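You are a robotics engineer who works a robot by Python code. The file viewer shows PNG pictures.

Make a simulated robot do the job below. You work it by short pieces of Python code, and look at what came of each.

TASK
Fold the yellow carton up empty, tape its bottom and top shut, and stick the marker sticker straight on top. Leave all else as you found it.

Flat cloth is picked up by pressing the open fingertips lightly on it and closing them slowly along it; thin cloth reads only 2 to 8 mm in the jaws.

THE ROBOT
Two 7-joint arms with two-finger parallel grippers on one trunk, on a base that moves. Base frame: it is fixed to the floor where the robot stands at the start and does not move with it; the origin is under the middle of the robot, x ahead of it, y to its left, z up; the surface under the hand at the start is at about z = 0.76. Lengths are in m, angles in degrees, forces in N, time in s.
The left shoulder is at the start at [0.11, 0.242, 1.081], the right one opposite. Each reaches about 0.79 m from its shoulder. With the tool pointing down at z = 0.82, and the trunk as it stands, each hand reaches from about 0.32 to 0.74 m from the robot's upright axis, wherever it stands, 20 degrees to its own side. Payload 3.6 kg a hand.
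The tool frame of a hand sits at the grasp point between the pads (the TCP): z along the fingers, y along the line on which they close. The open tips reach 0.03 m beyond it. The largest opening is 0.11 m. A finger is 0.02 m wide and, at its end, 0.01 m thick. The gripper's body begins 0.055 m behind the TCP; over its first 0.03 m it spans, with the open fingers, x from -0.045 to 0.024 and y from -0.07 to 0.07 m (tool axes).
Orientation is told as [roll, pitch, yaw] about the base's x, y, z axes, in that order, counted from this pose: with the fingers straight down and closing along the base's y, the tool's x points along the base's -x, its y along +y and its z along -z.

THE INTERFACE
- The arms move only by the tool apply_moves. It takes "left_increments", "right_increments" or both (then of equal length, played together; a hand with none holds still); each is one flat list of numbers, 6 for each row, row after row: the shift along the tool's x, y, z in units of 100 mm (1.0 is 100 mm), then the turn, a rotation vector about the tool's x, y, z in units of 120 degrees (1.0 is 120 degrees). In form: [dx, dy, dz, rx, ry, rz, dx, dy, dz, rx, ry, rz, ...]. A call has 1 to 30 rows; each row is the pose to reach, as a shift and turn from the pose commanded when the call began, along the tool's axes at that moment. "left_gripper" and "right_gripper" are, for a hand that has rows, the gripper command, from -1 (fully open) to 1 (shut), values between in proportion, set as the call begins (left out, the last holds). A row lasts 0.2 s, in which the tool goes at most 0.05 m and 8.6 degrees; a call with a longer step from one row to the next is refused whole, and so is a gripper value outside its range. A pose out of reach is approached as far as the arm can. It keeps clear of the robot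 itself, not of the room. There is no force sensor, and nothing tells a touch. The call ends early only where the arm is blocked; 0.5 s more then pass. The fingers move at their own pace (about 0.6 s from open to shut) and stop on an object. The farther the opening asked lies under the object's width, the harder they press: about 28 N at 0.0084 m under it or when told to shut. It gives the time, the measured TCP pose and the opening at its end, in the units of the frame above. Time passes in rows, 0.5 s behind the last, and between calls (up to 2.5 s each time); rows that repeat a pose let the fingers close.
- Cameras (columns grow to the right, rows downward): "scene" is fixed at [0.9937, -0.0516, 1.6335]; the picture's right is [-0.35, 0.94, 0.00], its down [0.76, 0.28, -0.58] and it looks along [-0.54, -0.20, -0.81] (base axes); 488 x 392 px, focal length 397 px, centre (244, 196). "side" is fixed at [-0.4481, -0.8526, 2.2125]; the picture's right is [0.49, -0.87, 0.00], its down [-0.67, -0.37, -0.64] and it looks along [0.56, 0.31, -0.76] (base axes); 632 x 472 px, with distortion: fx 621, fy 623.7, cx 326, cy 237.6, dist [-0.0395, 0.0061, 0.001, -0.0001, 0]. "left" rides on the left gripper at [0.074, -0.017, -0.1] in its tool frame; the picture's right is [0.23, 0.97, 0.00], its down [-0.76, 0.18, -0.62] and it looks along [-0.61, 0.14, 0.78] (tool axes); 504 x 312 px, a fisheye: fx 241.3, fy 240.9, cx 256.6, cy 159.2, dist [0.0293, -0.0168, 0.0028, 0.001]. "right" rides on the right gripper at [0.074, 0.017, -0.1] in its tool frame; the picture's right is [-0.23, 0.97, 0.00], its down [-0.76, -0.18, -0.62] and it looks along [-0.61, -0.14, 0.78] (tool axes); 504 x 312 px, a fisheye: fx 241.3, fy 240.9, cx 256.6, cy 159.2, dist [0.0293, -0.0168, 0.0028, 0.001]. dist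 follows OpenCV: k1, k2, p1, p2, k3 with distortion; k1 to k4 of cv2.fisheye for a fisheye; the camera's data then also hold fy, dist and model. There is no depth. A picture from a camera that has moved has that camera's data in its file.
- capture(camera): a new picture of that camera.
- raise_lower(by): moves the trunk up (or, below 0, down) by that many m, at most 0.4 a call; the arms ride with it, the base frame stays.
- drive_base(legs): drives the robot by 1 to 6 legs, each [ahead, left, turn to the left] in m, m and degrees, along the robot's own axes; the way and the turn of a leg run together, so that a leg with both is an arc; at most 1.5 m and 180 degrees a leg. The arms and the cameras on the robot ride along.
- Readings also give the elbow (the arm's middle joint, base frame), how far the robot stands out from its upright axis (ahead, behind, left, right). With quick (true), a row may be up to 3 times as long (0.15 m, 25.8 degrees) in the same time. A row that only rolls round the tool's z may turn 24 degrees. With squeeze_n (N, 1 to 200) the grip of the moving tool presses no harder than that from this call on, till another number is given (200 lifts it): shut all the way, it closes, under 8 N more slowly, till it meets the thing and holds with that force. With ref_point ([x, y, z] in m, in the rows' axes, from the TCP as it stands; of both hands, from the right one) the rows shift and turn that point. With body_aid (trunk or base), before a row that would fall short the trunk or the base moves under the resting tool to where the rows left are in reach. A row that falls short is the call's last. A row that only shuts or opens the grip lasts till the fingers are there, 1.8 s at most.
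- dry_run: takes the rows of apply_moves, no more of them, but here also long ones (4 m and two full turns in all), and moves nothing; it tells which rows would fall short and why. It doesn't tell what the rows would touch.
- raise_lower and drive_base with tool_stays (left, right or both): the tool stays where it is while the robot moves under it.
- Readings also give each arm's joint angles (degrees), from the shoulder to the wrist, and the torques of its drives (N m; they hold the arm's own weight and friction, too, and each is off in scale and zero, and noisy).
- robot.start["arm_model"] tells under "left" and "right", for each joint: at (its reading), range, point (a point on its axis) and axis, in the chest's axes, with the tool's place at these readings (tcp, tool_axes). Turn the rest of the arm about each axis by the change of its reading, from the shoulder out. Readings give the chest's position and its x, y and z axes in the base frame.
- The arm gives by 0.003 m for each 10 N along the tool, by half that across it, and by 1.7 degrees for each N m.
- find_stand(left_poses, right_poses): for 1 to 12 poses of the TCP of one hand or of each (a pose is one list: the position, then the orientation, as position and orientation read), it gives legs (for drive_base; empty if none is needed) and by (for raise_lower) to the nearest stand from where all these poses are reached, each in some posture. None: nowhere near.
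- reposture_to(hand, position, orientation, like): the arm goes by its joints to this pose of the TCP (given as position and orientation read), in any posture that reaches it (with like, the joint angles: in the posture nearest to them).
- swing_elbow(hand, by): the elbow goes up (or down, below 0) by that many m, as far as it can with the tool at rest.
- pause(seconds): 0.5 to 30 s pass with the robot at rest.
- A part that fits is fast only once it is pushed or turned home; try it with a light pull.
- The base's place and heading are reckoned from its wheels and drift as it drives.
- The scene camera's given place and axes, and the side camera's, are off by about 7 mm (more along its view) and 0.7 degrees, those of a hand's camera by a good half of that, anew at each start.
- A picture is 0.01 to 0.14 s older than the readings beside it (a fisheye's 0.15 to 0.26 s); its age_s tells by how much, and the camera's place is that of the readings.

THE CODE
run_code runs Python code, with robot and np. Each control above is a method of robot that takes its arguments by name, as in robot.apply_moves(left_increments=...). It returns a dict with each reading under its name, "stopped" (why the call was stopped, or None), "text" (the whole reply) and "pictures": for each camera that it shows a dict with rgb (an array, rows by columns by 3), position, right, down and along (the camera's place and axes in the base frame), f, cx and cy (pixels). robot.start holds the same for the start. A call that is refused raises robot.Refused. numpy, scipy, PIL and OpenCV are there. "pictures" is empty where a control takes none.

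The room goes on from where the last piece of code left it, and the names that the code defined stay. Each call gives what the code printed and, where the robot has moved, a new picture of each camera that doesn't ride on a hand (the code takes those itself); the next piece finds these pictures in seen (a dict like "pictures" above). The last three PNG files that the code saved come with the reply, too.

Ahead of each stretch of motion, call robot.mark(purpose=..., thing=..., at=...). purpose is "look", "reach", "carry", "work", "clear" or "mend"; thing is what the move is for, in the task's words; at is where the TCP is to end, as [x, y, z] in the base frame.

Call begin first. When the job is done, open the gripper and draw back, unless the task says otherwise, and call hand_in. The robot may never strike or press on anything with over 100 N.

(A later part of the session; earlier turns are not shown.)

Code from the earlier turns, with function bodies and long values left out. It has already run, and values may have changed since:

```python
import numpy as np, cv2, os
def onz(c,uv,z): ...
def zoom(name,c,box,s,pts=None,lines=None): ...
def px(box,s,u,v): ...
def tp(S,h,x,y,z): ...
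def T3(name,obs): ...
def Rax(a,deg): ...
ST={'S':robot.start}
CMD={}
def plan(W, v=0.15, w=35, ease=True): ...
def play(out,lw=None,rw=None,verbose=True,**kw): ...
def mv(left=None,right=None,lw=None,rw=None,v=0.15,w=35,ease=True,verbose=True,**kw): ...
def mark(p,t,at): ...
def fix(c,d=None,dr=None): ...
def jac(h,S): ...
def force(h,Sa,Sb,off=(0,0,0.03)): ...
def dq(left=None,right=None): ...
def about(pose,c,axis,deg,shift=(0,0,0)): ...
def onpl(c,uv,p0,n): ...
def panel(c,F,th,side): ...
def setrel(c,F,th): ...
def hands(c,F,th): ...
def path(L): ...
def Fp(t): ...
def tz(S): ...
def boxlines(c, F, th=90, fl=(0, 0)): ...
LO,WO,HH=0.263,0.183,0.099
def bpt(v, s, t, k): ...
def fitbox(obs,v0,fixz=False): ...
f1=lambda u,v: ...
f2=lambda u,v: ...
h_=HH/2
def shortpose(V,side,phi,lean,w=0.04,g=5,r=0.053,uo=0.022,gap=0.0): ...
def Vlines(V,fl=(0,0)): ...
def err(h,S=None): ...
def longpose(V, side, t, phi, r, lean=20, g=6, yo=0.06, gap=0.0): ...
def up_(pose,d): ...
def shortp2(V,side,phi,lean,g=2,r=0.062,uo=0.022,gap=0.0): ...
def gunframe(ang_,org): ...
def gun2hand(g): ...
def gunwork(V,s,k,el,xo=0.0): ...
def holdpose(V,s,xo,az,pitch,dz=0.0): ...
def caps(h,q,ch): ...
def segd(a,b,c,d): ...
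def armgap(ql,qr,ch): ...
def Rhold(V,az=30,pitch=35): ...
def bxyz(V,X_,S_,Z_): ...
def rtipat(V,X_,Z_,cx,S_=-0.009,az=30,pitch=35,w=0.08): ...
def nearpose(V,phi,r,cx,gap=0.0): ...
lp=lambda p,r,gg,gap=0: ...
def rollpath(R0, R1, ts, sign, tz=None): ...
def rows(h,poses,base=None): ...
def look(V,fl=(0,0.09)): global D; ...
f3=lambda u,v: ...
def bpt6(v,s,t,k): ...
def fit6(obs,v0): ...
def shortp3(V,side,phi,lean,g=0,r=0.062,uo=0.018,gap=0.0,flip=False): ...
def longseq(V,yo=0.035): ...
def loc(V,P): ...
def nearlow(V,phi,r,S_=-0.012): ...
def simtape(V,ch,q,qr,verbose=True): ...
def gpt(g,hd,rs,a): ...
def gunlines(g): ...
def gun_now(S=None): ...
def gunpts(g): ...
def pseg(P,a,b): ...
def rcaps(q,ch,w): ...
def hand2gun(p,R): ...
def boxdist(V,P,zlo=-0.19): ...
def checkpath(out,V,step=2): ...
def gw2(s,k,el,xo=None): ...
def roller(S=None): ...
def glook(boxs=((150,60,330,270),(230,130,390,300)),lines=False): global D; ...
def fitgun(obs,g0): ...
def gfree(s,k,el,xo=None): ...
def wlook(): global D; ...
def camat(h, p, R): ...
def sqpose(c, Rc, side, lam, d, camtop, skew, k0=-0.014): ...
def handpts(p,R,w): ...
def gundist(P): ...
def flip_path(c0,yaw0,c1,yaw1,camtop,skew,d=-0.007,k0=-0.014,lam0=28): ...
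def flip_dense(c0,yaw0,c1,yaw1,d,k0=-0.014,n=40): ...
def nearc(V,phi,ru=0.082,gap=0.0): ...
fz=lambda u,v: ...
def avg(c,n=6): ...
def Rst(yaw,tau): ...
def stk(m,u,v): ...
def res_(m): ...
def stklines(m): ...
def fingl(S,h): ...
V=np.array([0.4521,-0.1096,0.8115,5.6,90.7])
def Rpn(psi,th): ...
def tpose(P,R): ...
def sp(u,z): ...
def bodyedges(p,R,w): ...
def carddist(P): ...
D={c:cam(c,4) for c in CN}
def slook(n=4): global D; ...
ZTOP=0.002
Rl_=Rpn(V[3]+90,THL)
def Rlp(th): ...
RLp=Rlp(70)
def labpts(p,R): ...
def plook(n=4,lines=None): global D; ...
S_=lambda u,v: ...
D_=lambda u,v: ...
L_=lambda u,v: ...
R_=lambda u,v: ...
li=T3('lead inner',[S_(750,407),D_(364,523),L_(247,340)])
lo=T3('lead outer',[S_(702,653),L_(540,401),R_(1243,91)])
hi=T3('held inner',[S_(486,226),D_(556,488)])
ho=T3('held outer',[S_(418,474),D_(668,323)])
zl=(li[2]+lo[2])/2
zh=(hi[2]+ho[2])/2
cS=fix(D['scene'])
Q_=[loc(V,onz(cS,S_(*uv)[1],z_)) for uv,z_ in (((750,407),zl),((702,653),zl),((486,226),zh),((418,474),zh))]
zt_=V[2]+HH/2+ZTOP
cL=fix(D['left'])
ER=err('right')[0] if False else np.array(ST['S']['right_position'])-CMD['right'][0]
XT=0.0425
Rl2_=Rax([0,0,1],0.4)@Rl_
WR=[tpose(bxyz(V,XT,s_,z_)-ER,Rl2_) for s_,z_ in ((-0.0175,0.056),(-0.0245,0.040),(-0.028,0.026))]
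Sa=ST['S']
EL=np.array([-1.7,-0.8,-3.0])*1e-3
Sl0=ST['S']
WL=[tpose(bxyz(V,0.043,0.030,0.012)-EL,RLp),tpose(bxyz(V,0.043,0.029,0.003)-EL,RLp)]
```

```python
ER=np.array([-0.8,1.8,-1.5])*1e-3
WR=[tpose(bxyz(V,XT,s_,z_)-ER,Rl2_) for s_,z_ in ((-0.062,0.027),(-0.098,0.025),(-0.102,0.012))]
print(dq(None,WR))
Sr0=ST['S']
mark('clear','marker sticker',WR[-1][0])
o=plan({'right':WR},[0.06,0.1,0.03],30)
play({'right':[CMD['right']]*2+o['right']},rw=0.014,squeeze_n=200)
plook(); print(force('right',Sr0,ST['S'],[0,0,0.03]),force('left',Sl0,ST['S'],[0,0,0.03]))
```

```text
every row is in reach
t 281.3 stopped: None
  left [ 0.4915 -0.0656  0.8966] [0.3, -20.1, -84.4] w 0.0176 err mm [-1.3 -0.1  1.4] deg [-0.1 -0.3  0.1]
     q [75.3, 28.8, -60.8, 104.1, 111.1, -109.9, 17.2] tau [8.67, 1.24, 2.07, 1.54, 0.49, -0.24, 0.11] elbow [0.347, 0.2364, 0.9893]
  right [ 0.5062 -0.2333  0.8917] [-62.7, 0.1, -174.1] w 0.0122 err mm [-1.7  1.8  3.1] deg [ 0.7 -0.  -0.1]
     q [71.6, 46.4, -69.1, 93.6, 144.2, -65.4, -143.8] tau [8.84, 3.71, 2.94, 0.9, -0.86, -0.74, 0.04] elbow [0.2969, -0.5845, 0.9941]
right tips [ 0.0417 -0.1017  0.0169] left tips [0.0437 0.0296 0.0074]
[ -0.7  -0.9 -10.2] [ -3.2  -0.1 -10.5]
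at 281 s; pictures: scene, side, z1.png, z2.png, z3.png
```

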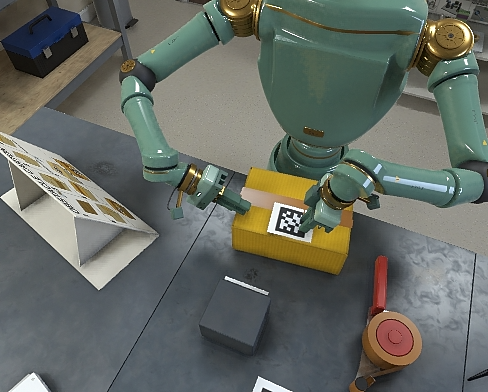

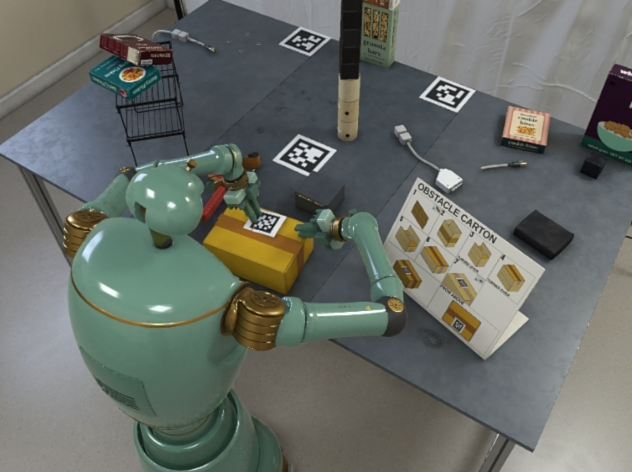

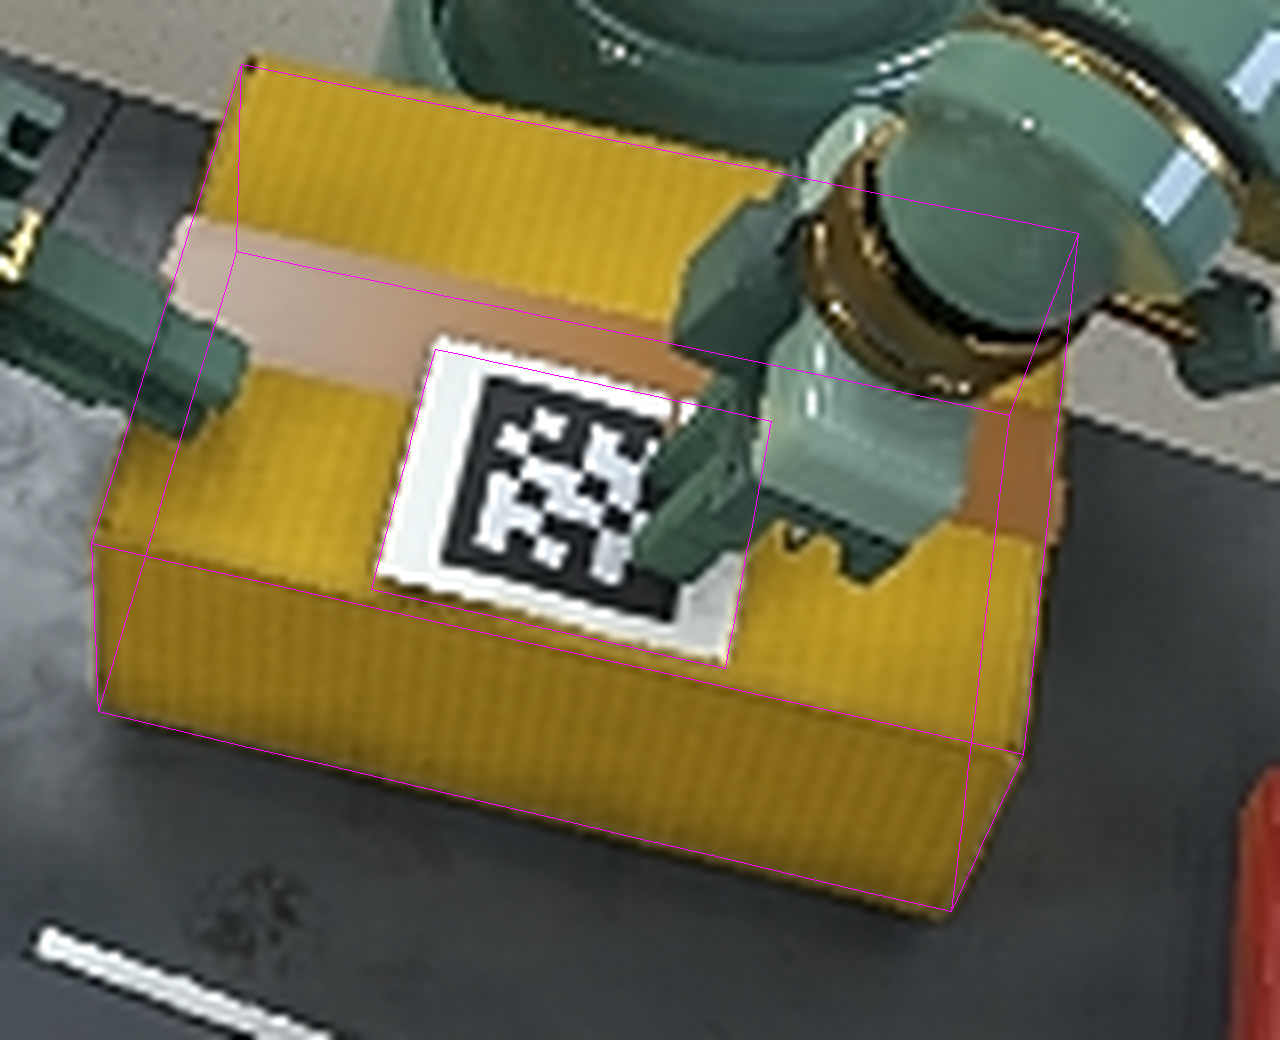

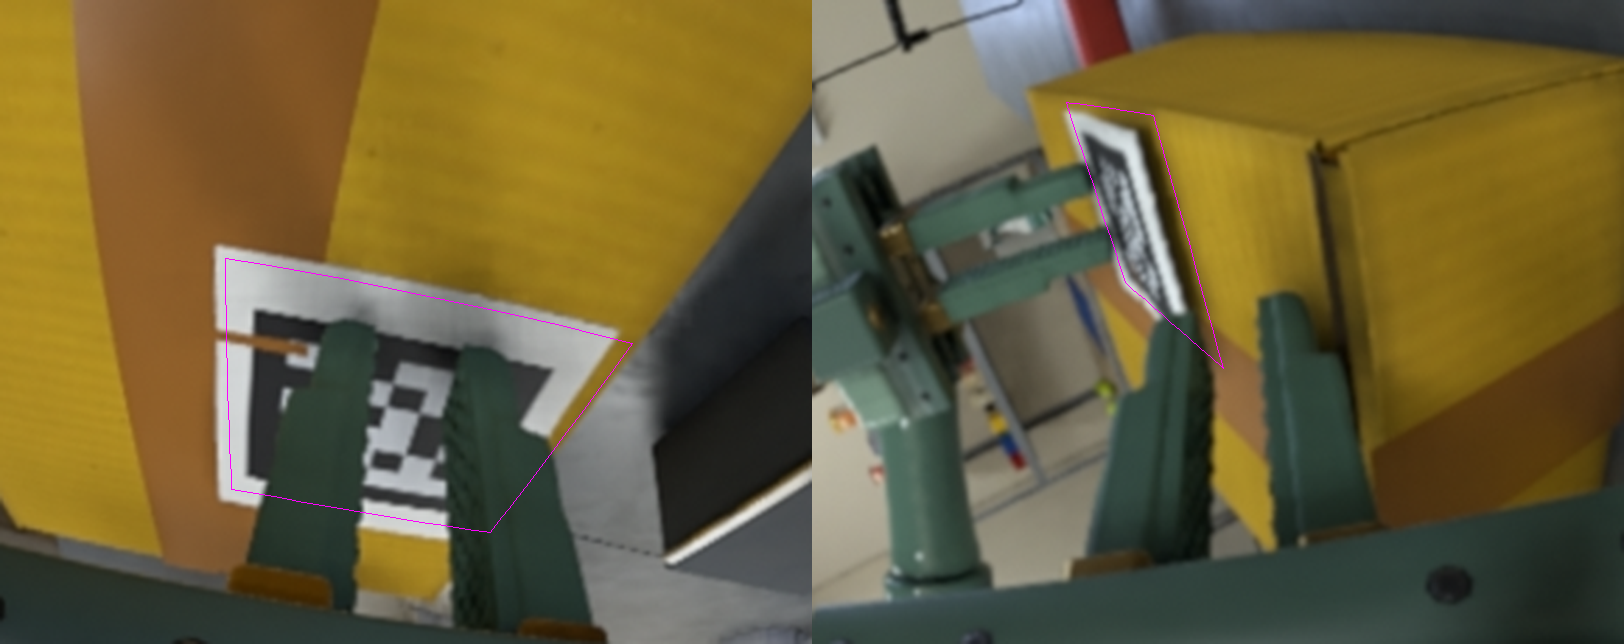

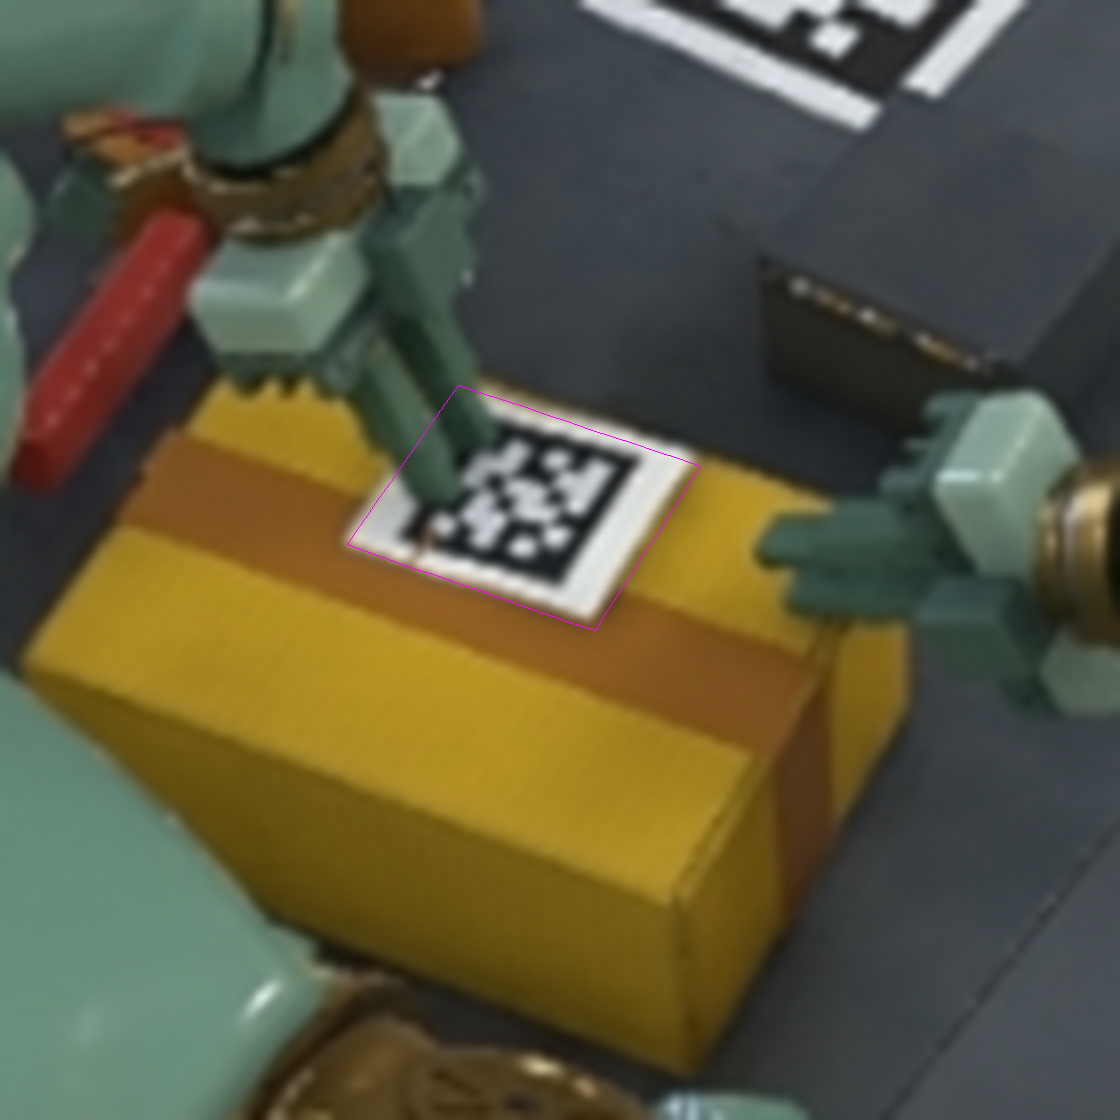

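```python
WL=[tpose(bxyz(V,0.043,0.024,0.0042)-EL,RLp),tpose(bxyz(V,0.043,0.0,0.0042)-EL,RLp)]
mark('work','marker sticker',tpose(bxyz(V,0.043,-0.05,0.0074),RLp)[0])
mv(WL,None,v=0.04)
plook(); print(force('right',Sr0,ST['S'],[0,0,0.03]),force('left',Sl0,ST['S'],[0,0,0.03]))
```

```text
t 282.7 stopped: None
  left [ 0.4947 -0.0947  0.8959] [0.0, -19.6, -84.2] w 0.0176 err mm [-0.9 -0.3 -0.5] deg [0.4 0.  0.2]
     q [76.9, 24.1, -62.7, 100.9, 109.9, -109.8, 19.1] tau [10.34, -1.3, 3.85, 1.85, 0.04, 0.46, 0.01] elbow [0.3544, 0.2141, 0.9928]
  right [ 0.5071 -0.2361  0.8918] [-62.6, 0.0, -174.3] w 0.0127 err mm [-0.8 -1.   3.2] deg [ 0.6  0.1 -0.3]
     q [71.7, 46.6, -69.1, 93.5, 144.2, -65.5, -143.6] tau [9.59, 1.21, 2.76, 1.03, -0.69, -0.43, -0.01] elbow [0.2958, -0.5837, 0.9964]
right tips [ 0.0423 -0.1046  0.017 ] left tips [0.0439 0.0006 0.0066]
[  0.3   3.2 -10.8] [ 0.9 -4.5 -8.1]
at 283 s; pictures: scene, side, z1.png, z2.png, z3.png
```

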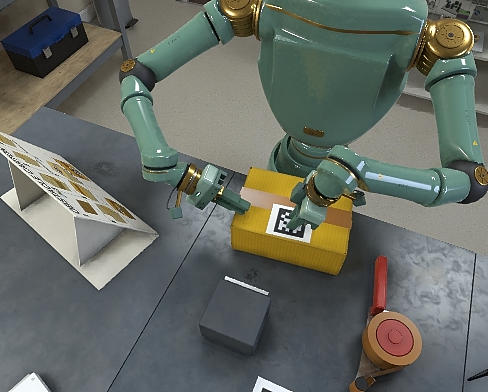

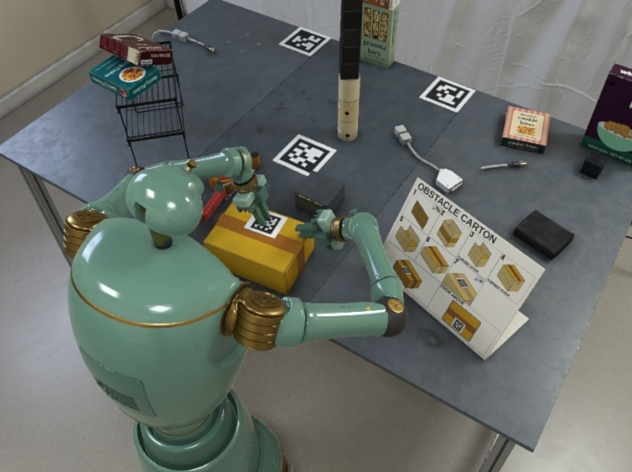

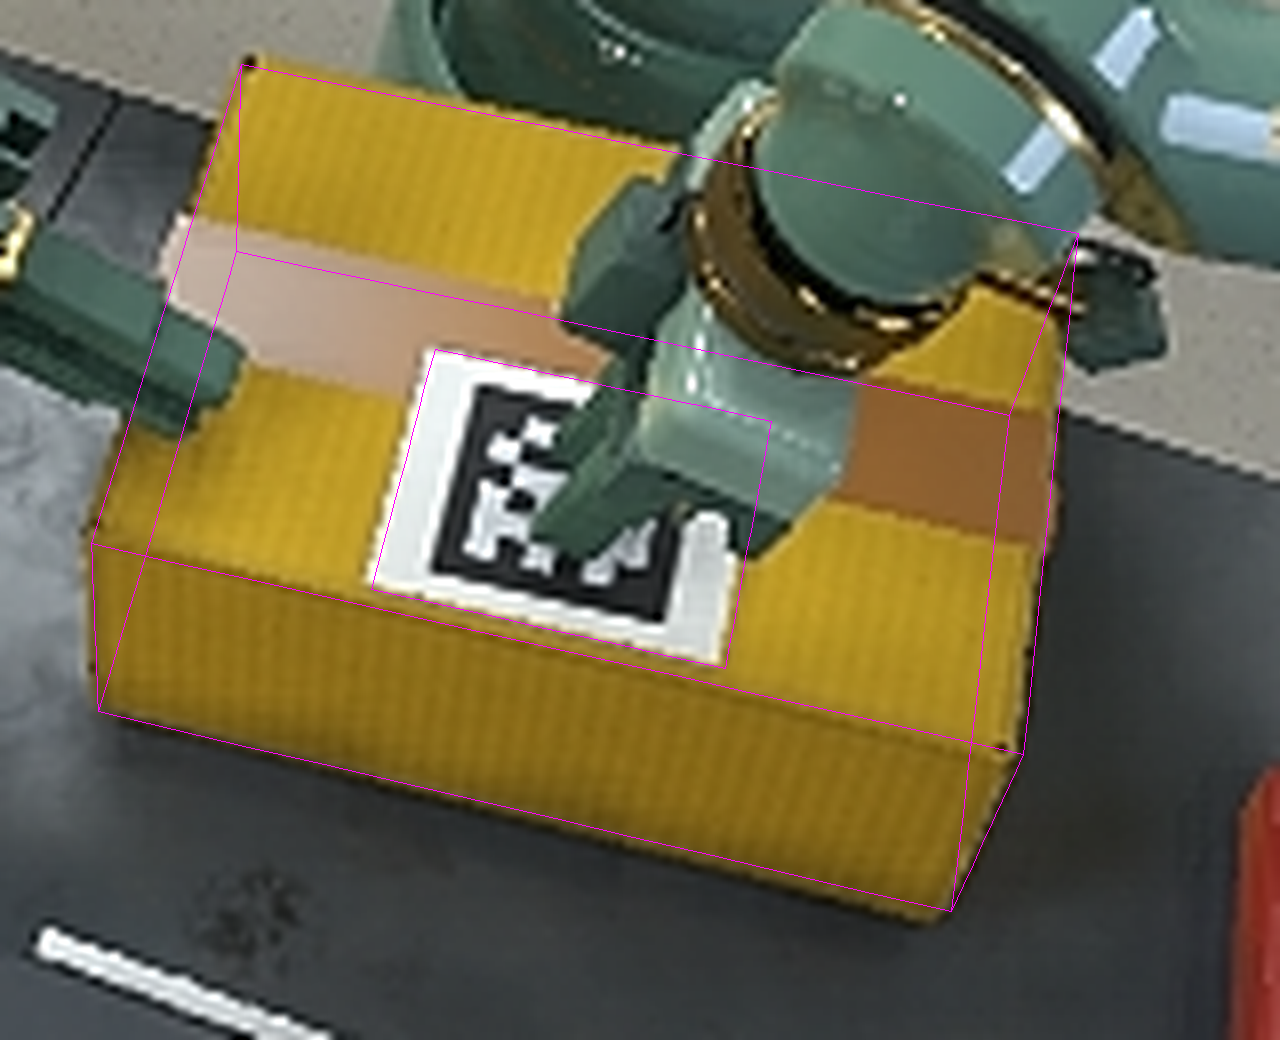

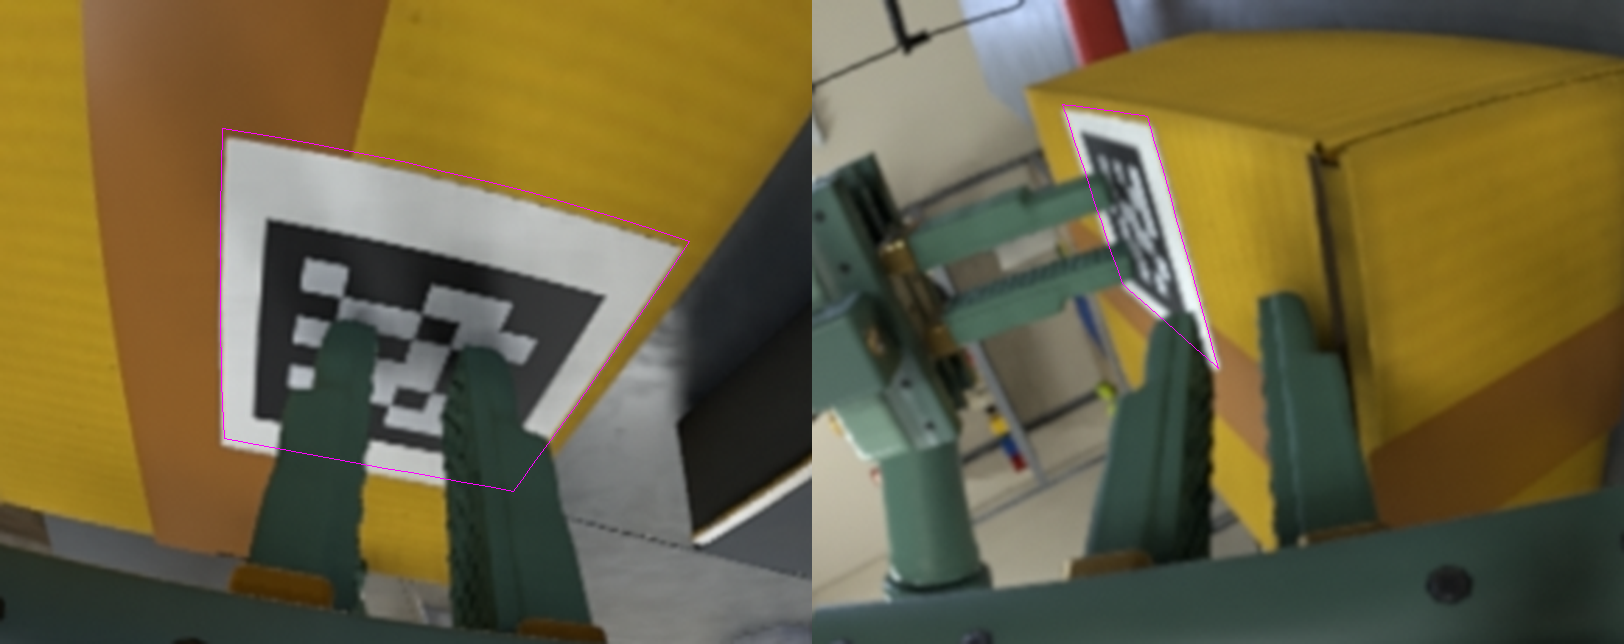

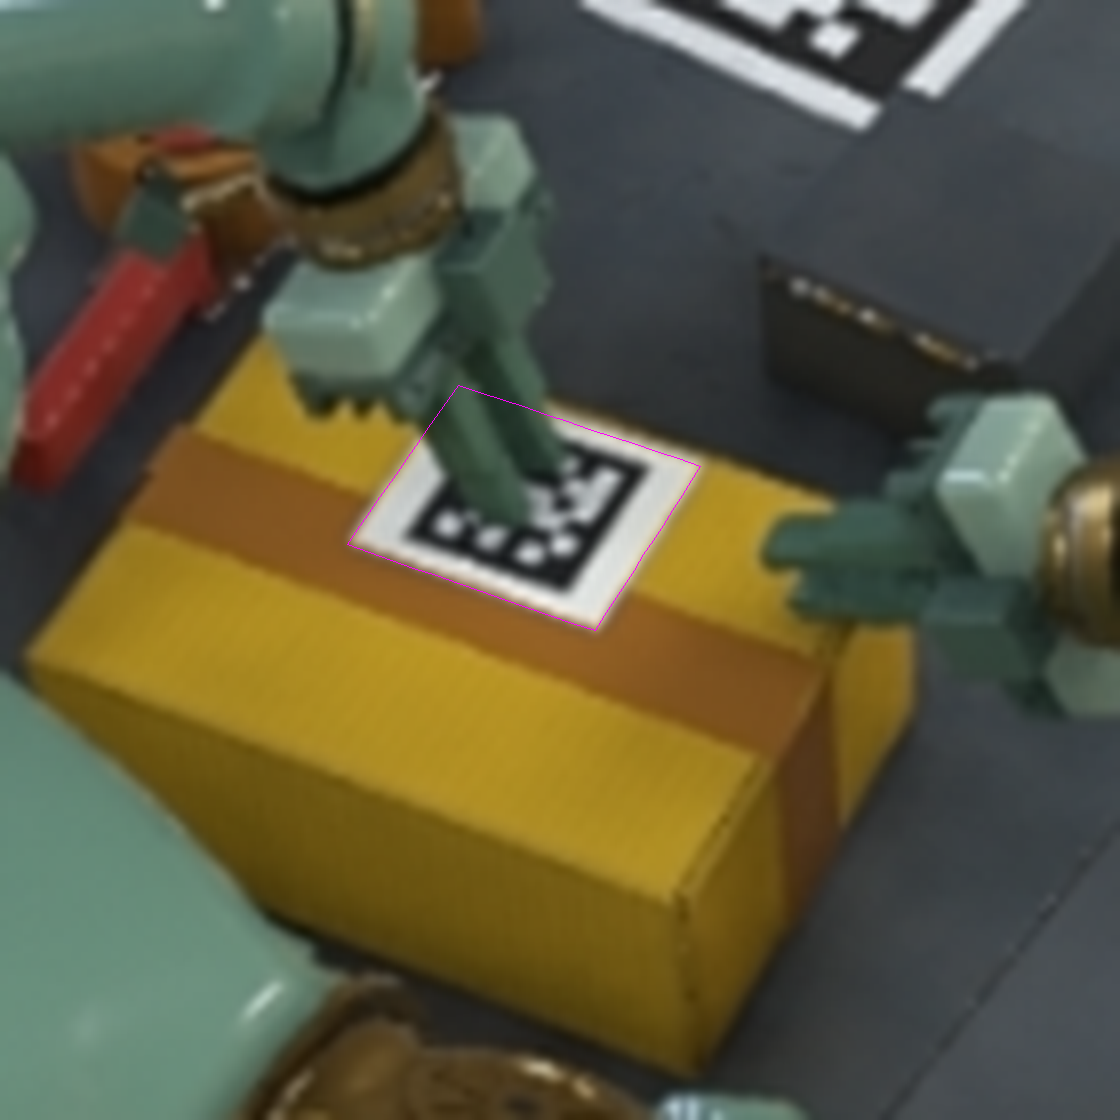

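```python
V[1]-=0.0025
mv([tpose(bxyz(V,0.043,-0.052,0.004)-EL,RLp)],None,v=0.05)
print(force('left',Sl0,ST['S'],[0,0,0.03]),np.round(loc(V,tp(ST['S'],'left',0,0,0.03)),4))
W_=[tpose(bxyz(V,0.043,0.034,0.004)-EL,RLp)]
mark('work','marker sticker',W_[-1][0])
o=plan({'left':W_},0.05,30)
play({'left':[CMD['left']]*2+o['left']},lw=0.058)
plook(); print(force('right',Sr0,ST['S'],[0,0,0.03]),force('left',Sl0,ST['S'],[0,0,0.03]))
```

```text
t 284.5 stopped: None
  left [ 0.4999 -0.1479  0.8966] [0.1, -19.5, -84.2] w 0.0177 err mm [-0.8  0.7  0.4] deg [ 0.5 -0.   0.2]
     q [79.1, 15.1, -65.3, 94.0, 106.8, -108.6, 21.0] tau [9.69, -1.97, 3.21, 1.6, 0.43, 0.57, 0.03] elbow [0.3727, 0.1656, 0.9951]
  right [ 0.5075 -0.2365  0.8919] [-62.5, 0.2, -174.4] w 0.0128 err mm [-0.4 -1.4  3.3] deg [ 0.5 -0.1 -0.4]
     q [71.7, 46.6, -69.1, 93.5, 144.1, -65.5, -143.6] tau [8.9, 0.69, 2.9, 1.55, -0.44, -0.49, -0.01] elbow [0.2958, -0.5837, 0.9964]
[-0.8 -5.1 -9.4] [ 0.0442 -0.0503  0.0073]
t 287.6 stopped: None
  left [ 0.4911 -0.0649  0.8978] [0.3, -20.4, -84.6] w 0.0575 err mm [-1.2 -1.8  1.6] deg [-0.4 -0.3 -0.1]
     q [75.2, 29.0, -60.9, 104.2, 111.0, -109.3, 16.6] tau [9.98, 4.37, 2.57, -0.12, -0.1, -1.0, 0.33] elbow [0.3429, 0.2375, 0.9899]
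  right [ 0.5057 -0.2318  0.892 ] [-63.0, 0.1, -174.2] w 0.0123 err mm [-2.2  3.3  3.4] deg [ 1.   0.  -0.2]
     q [71.3, 46.2, -69.0, 93.4, 144.3, -65.3, -144.0] tau [10.01, 5.52, 3.03, -0.04, -1.08, -0.93, 0.03] elbow [0.2973, -0.5806, 0.9928]
right tips [ 0.0416 -0.0976  0.0174] left tips [0.0435 0.0327 0.0087]
[-0.5 -5.  -9.6] [-1.8  4.6 -9.5]
at 288 s; pictures: scene, side, z1.png, z2.png, z3.png
```

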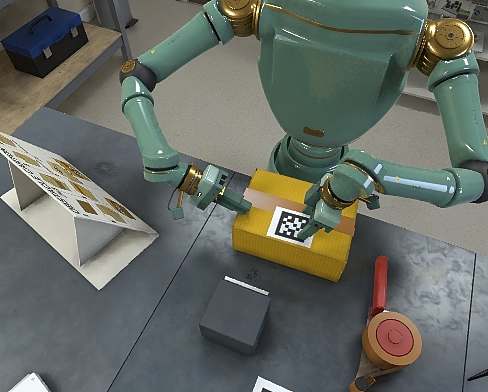

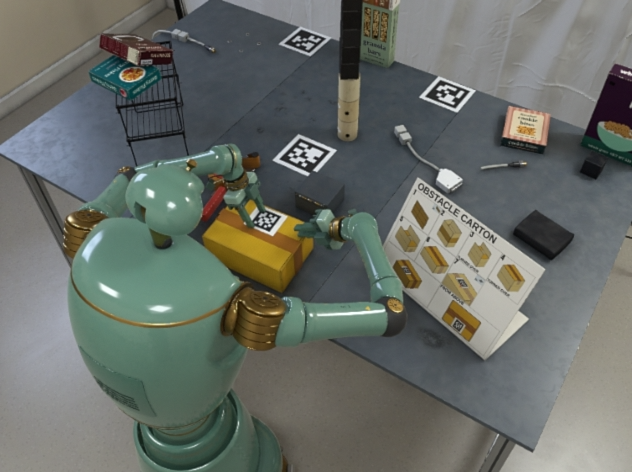

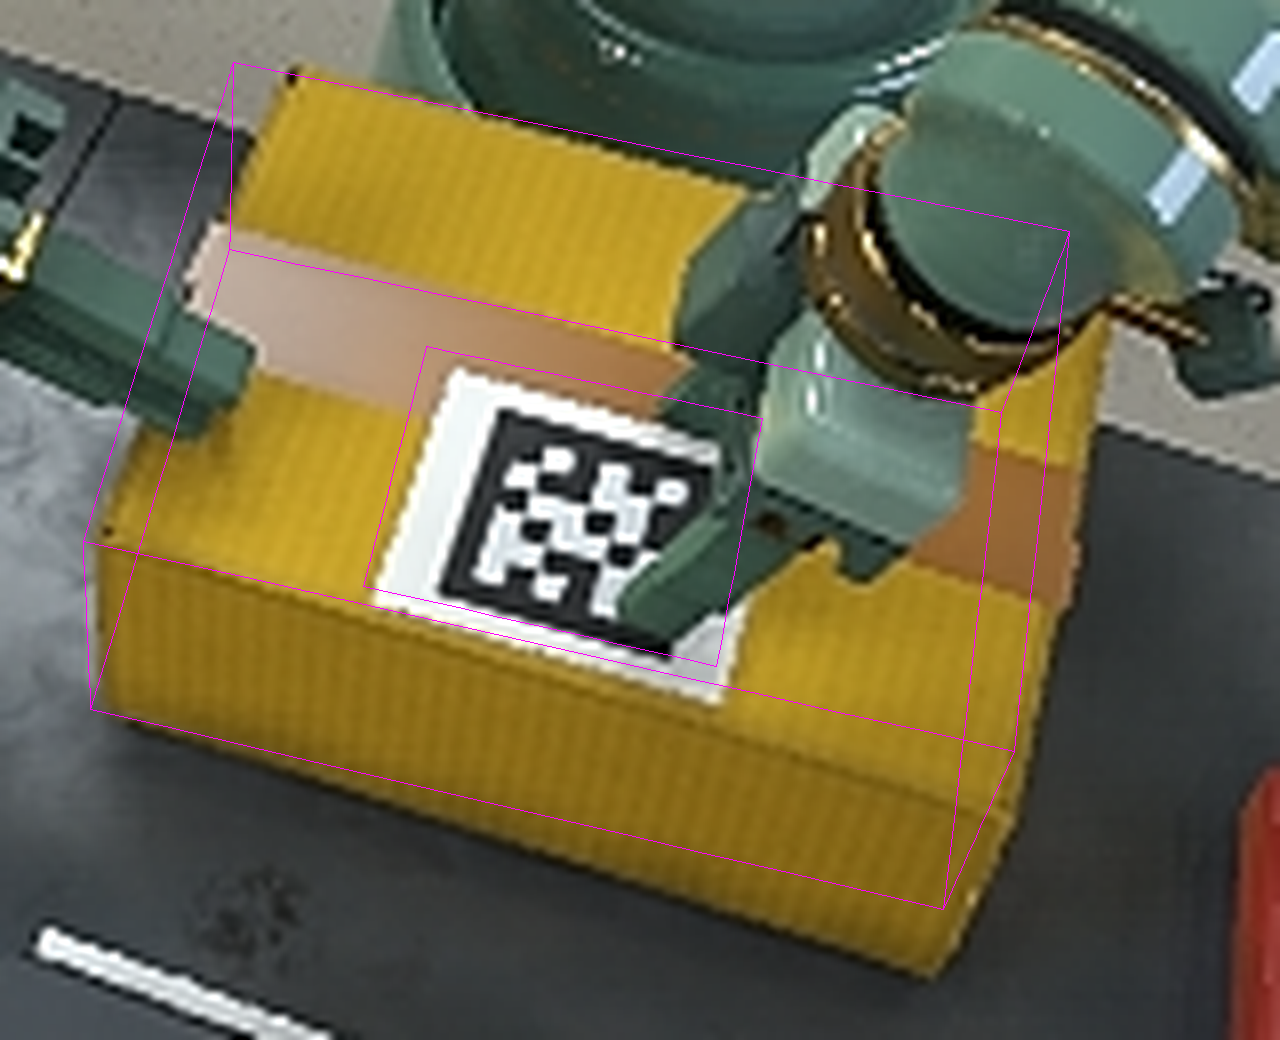

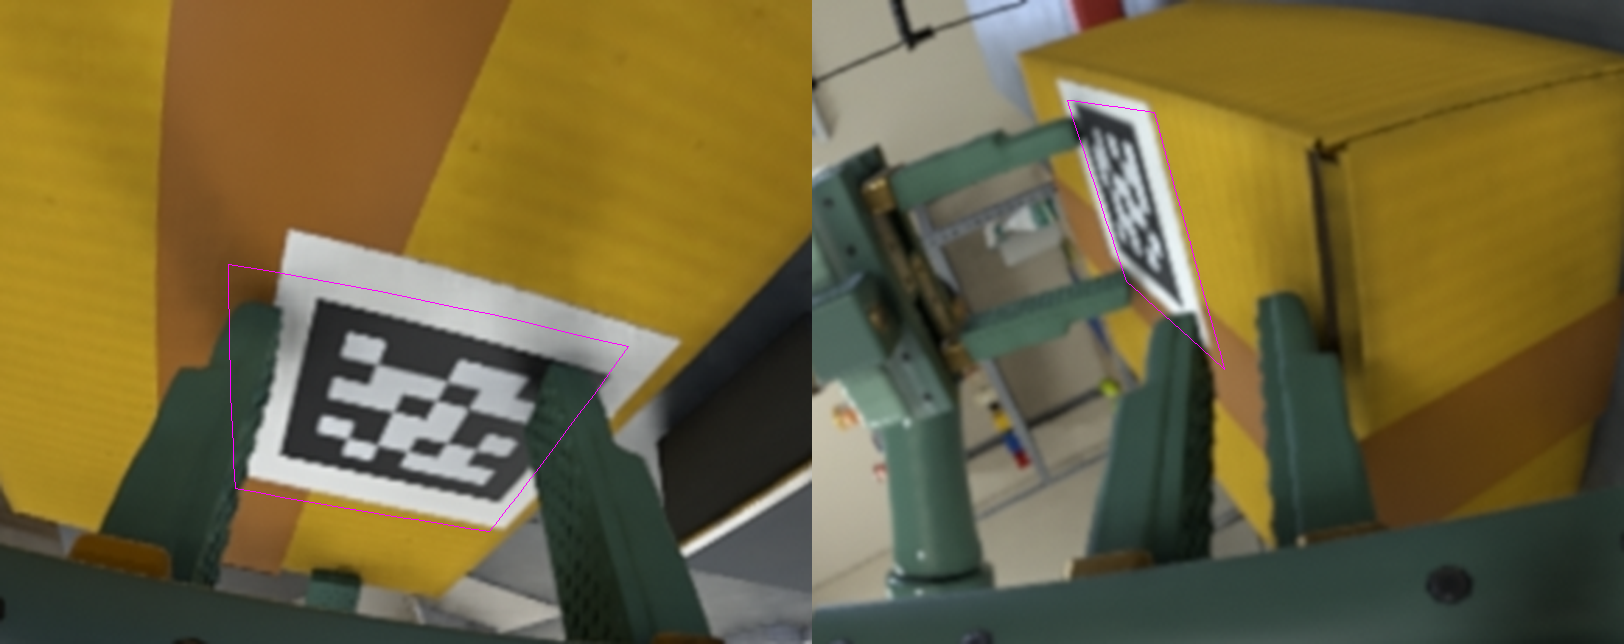

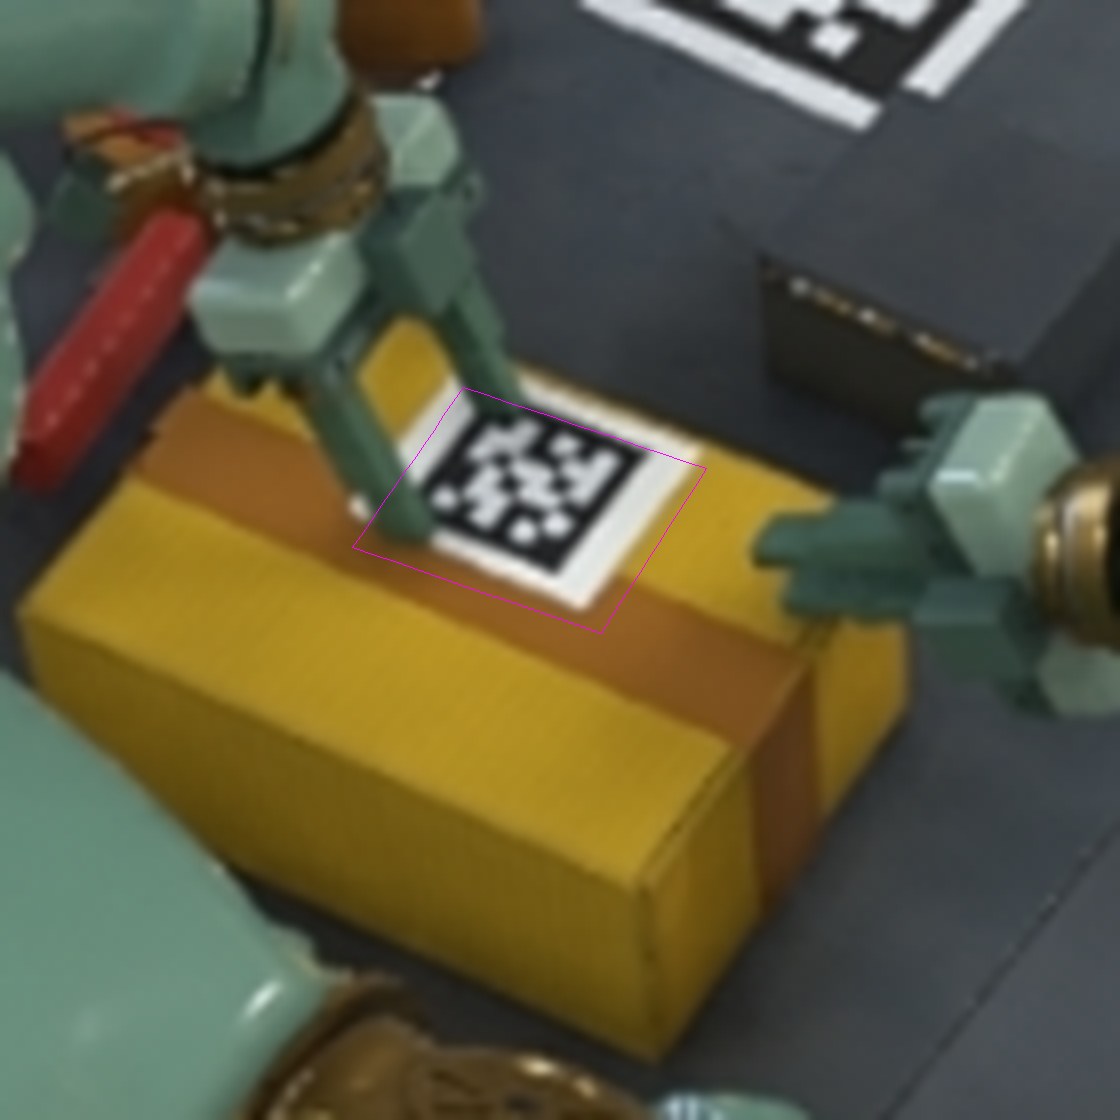

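```python
S_=lambda u,v:(D['scene'],px((220,160),8,u,v)); D_=lambda u,v:(D['side'],px((200,160),8,u,v)); L_=lambda u,v:(D['left'],px((110,0),2.8,u,v))
obs=[(*S_(288,70),(-1,-1,h_)),(*S_(98,548),(-1,1,h_)),(*S_(1017,820),(1,1,h_)),(*S_(938,978),(1,1,-h_)),(*D_(15,614),(1,-1,h_)),(*D_(642,893),(-1,-1,h_)),(*D_(657,1063),(-1,-1,-h_)),(*D_(412,315),(1,1,h_))]
Vn=fitbox(obs,V,True)
zt_=V[2]+HH/2+ZTOP+0.001
print('scene',np.round([loc(Vn,onz(fix(D['scene']),S_(*uv)[1],zt_)) for uv in ((452,367),(368,600),(719,705))],4))
print('left',np.round([loc(Vn,onz(fix(D['left']),L_(*uv)[1],zt_)) for uv in ((289,229),(682,341),(247,478),(500,528))],4))
print('tips',np.round(loc(Vn,tp(ST['S'],'left',0,0,0.03)),4),np.round(loc(Vn,tp(ST['S'],'right',0,0,0.03)),4))
```

```text
[ 4.62700e-01 -1.03900e-01  8.11300e-01 -4.95000e-02  8.96723e+01] [  0.4   0.2  -2.8  -1.9  -3.4   0.7  -2.3   0.1   0.7  -1.5   0.2  -0.
   0.4  -0.2 -12.1  -4.5  -0.5  -0. ]
scene [[ 0.0014 -0.0486  0.0032]
 [ 0.0852 -0.0467  0.0032]
 [ 0.0832  0.0538  0.0032]]
left [[-0.0031  0.0557  0.0032]
 [ 0.0798  0.0578  0.0032]
 [-0.0005 -0.0465  0.0032]
 [ 0.0819 -0.0433  0.0032]]
tips [0.0296 0.0286 0.0089] [ 0.0405 -0.1013  0.0176]
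at 288 s; pictures: none, as the robot has not moved
```

```python
Vn=fitbox(obs[:-1],V,True)
print('scene',np.round([loc(Vn,onz(fix(D['scene']),S_(*uv)[1],zt_)) for uv in ((452,367),(368,600),(719,705))],4))
LC=np.array([onz(fix(D['left']),L_(*uv)[1],zt_) for uv in ((289,229),(682,341),(247,478),(500,528))])
print('left',np.round([loc(Vn,P_) for P_ in LC],4))
print('tips',np.round(loc(Vn,tp(ST['S'],'left',0,0,0.03)),4),np.round(loc(Vn,tp(ST['S'],'right',0,0,0.03)),4))
zoom('z1.png',fix(D['side']),(190,160,340,305),7,None,Vlines(Vn,(0,0)))
zoom('z2.png',fix(D['scene']),(220,160,380,290),7,None,Vlines(Vn,(0,0)))
```

```text
[ 0.461  -0.1008  0.8114  0.7991 90.8697] [ 0.3  0.3 -0.2 -1.  -0.1  0.1  0.7 -0.4  0.  -0.7  0.4 -0.1  0.5 -0.3
 -0.2  0. ]
scene [[ 0.0023 -0.0517  0.0031]
 [ 0.0861 -0.051   0.0031]
 [ 0.0856  0.0494  0.0031]]
left [[-0.0007  0.0526  0.0031]
 [ 0.0823  0.0535  0.0031]
 [ 0.0004 -0.0496  0.0031]
 [ 0.0829 -0.0477  0.0031]]
tips [0.0316 0.025  0.0087] [ 0.0406 -0.105   0.0174]
at 288 s; pictures: z1.png, z2.png
```

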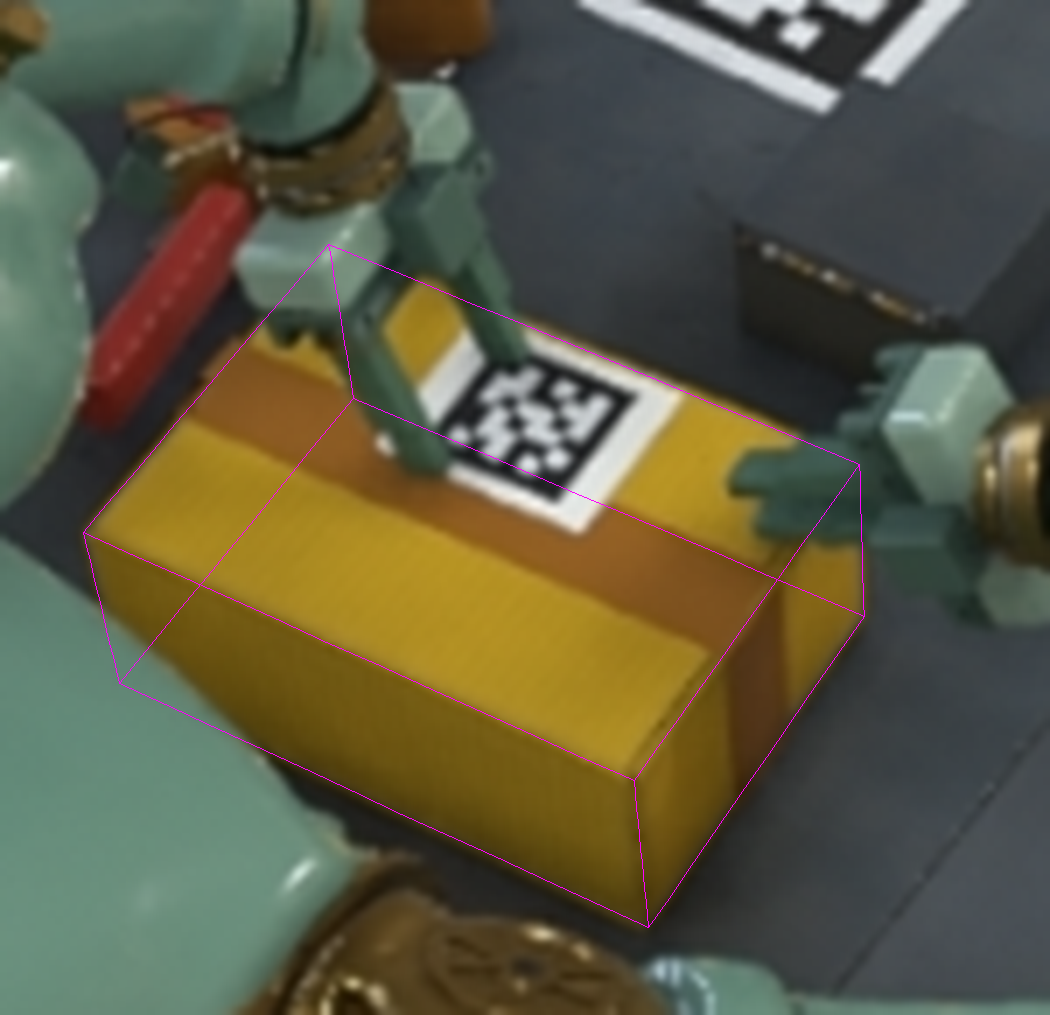

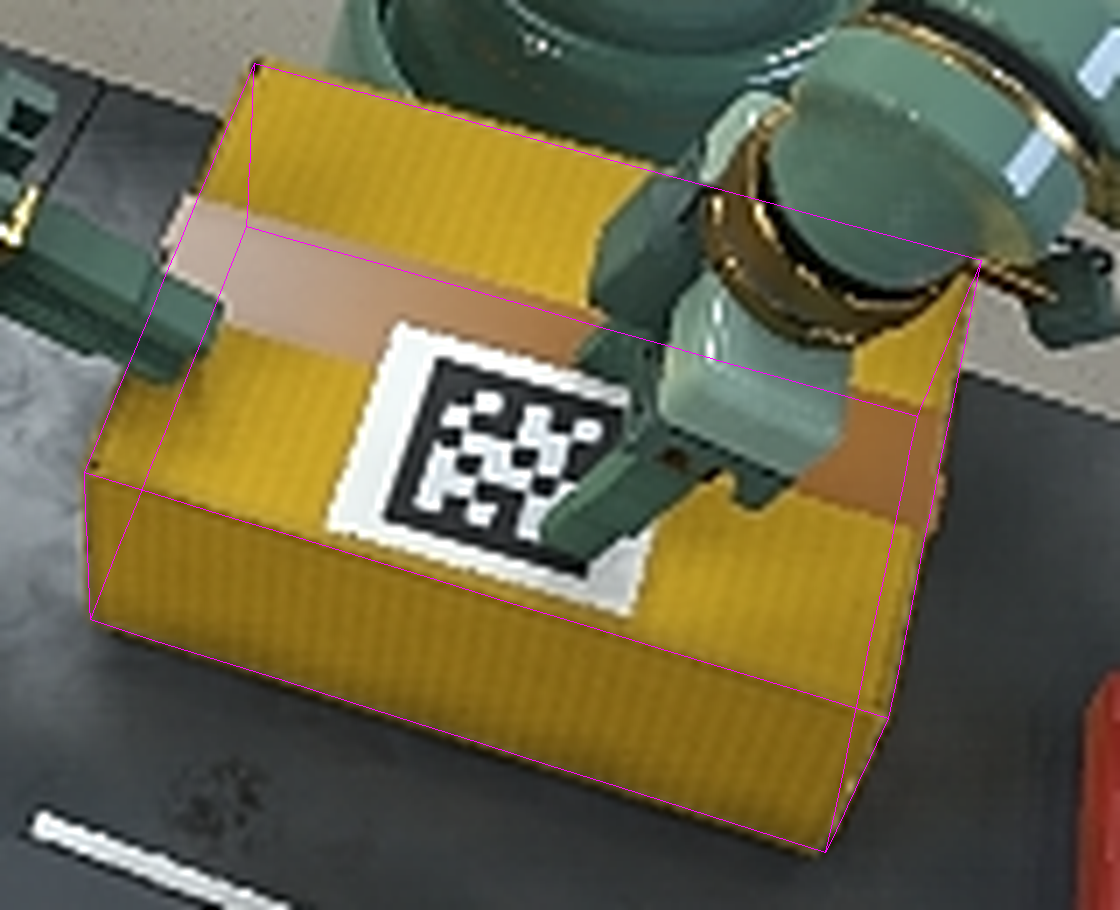

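```python
V=Vn; RLp=Rlp(70)
l0=CMD['left']
WL=[(l0[0]+[0,0,0.009],l0[1]),tpose(bxyz(V,0.042,0.036,0.014)-EL,RLp),tpose(bxyz(V,0.042,0.036,0.004)-EL,RLp),tpose(bxyz(V,0.042,0.030,0.004)-EL,RLp),tpose(bxyz(V,0.042,-0.054,0.004)-EL,RLp)]
mark('work','marker sticker',WL[-1][0])
mv(WL,None,v=[0.04,0.06,0.035,0.03,0.05])
plook(); print(force('right',Sr0,ST['S'],[0,0,0.03]),force('left',Sl0,ST['S'],[0,0,0.03]))
```

```text
t 291.1 stopped: None
  left [ 0.5046 -0.1422  0.8973] [0.2, -19.5, -89.0] w 0.0577 err mm [-0.7  0.9  1.2] deg [ 0.5 -0.2  0.3]
     q [78.4, 15.2, -63.8, 92.4, 108.6, -110.2, 15.0] tau [10.63, -2.69, 3.91, 2.08, 0.43, 0.57, -0.01] elbow [0.3695, 0.1645, 0.9947]
  right [ 0.5066 -0.2372  0.8921] [-62.5, 0.1, -174.3] w 0.0127 err mm [-1.3 -2.1  3.5] deg [ 0.5 -0.  -0.3]
     q [71.7, 46.7, -69.1, 93.5, 144.2, -65.7, -143.7] tau [9.02, 0.82, 2.81, 1.37, -0.54, -0.36, 0.0] elbow [0.297, -0.5822, 0.9965]
right tips [ 0.0415 -0.1106  0.0173] left tips [ 0.0432 -0.0521  0.0081]
[  0.1   4.3 -10.6] [-1.1 -4.5 -7.1]
at 291 s; pictures: scene, side, z1.png, z2.png, z3.png
```

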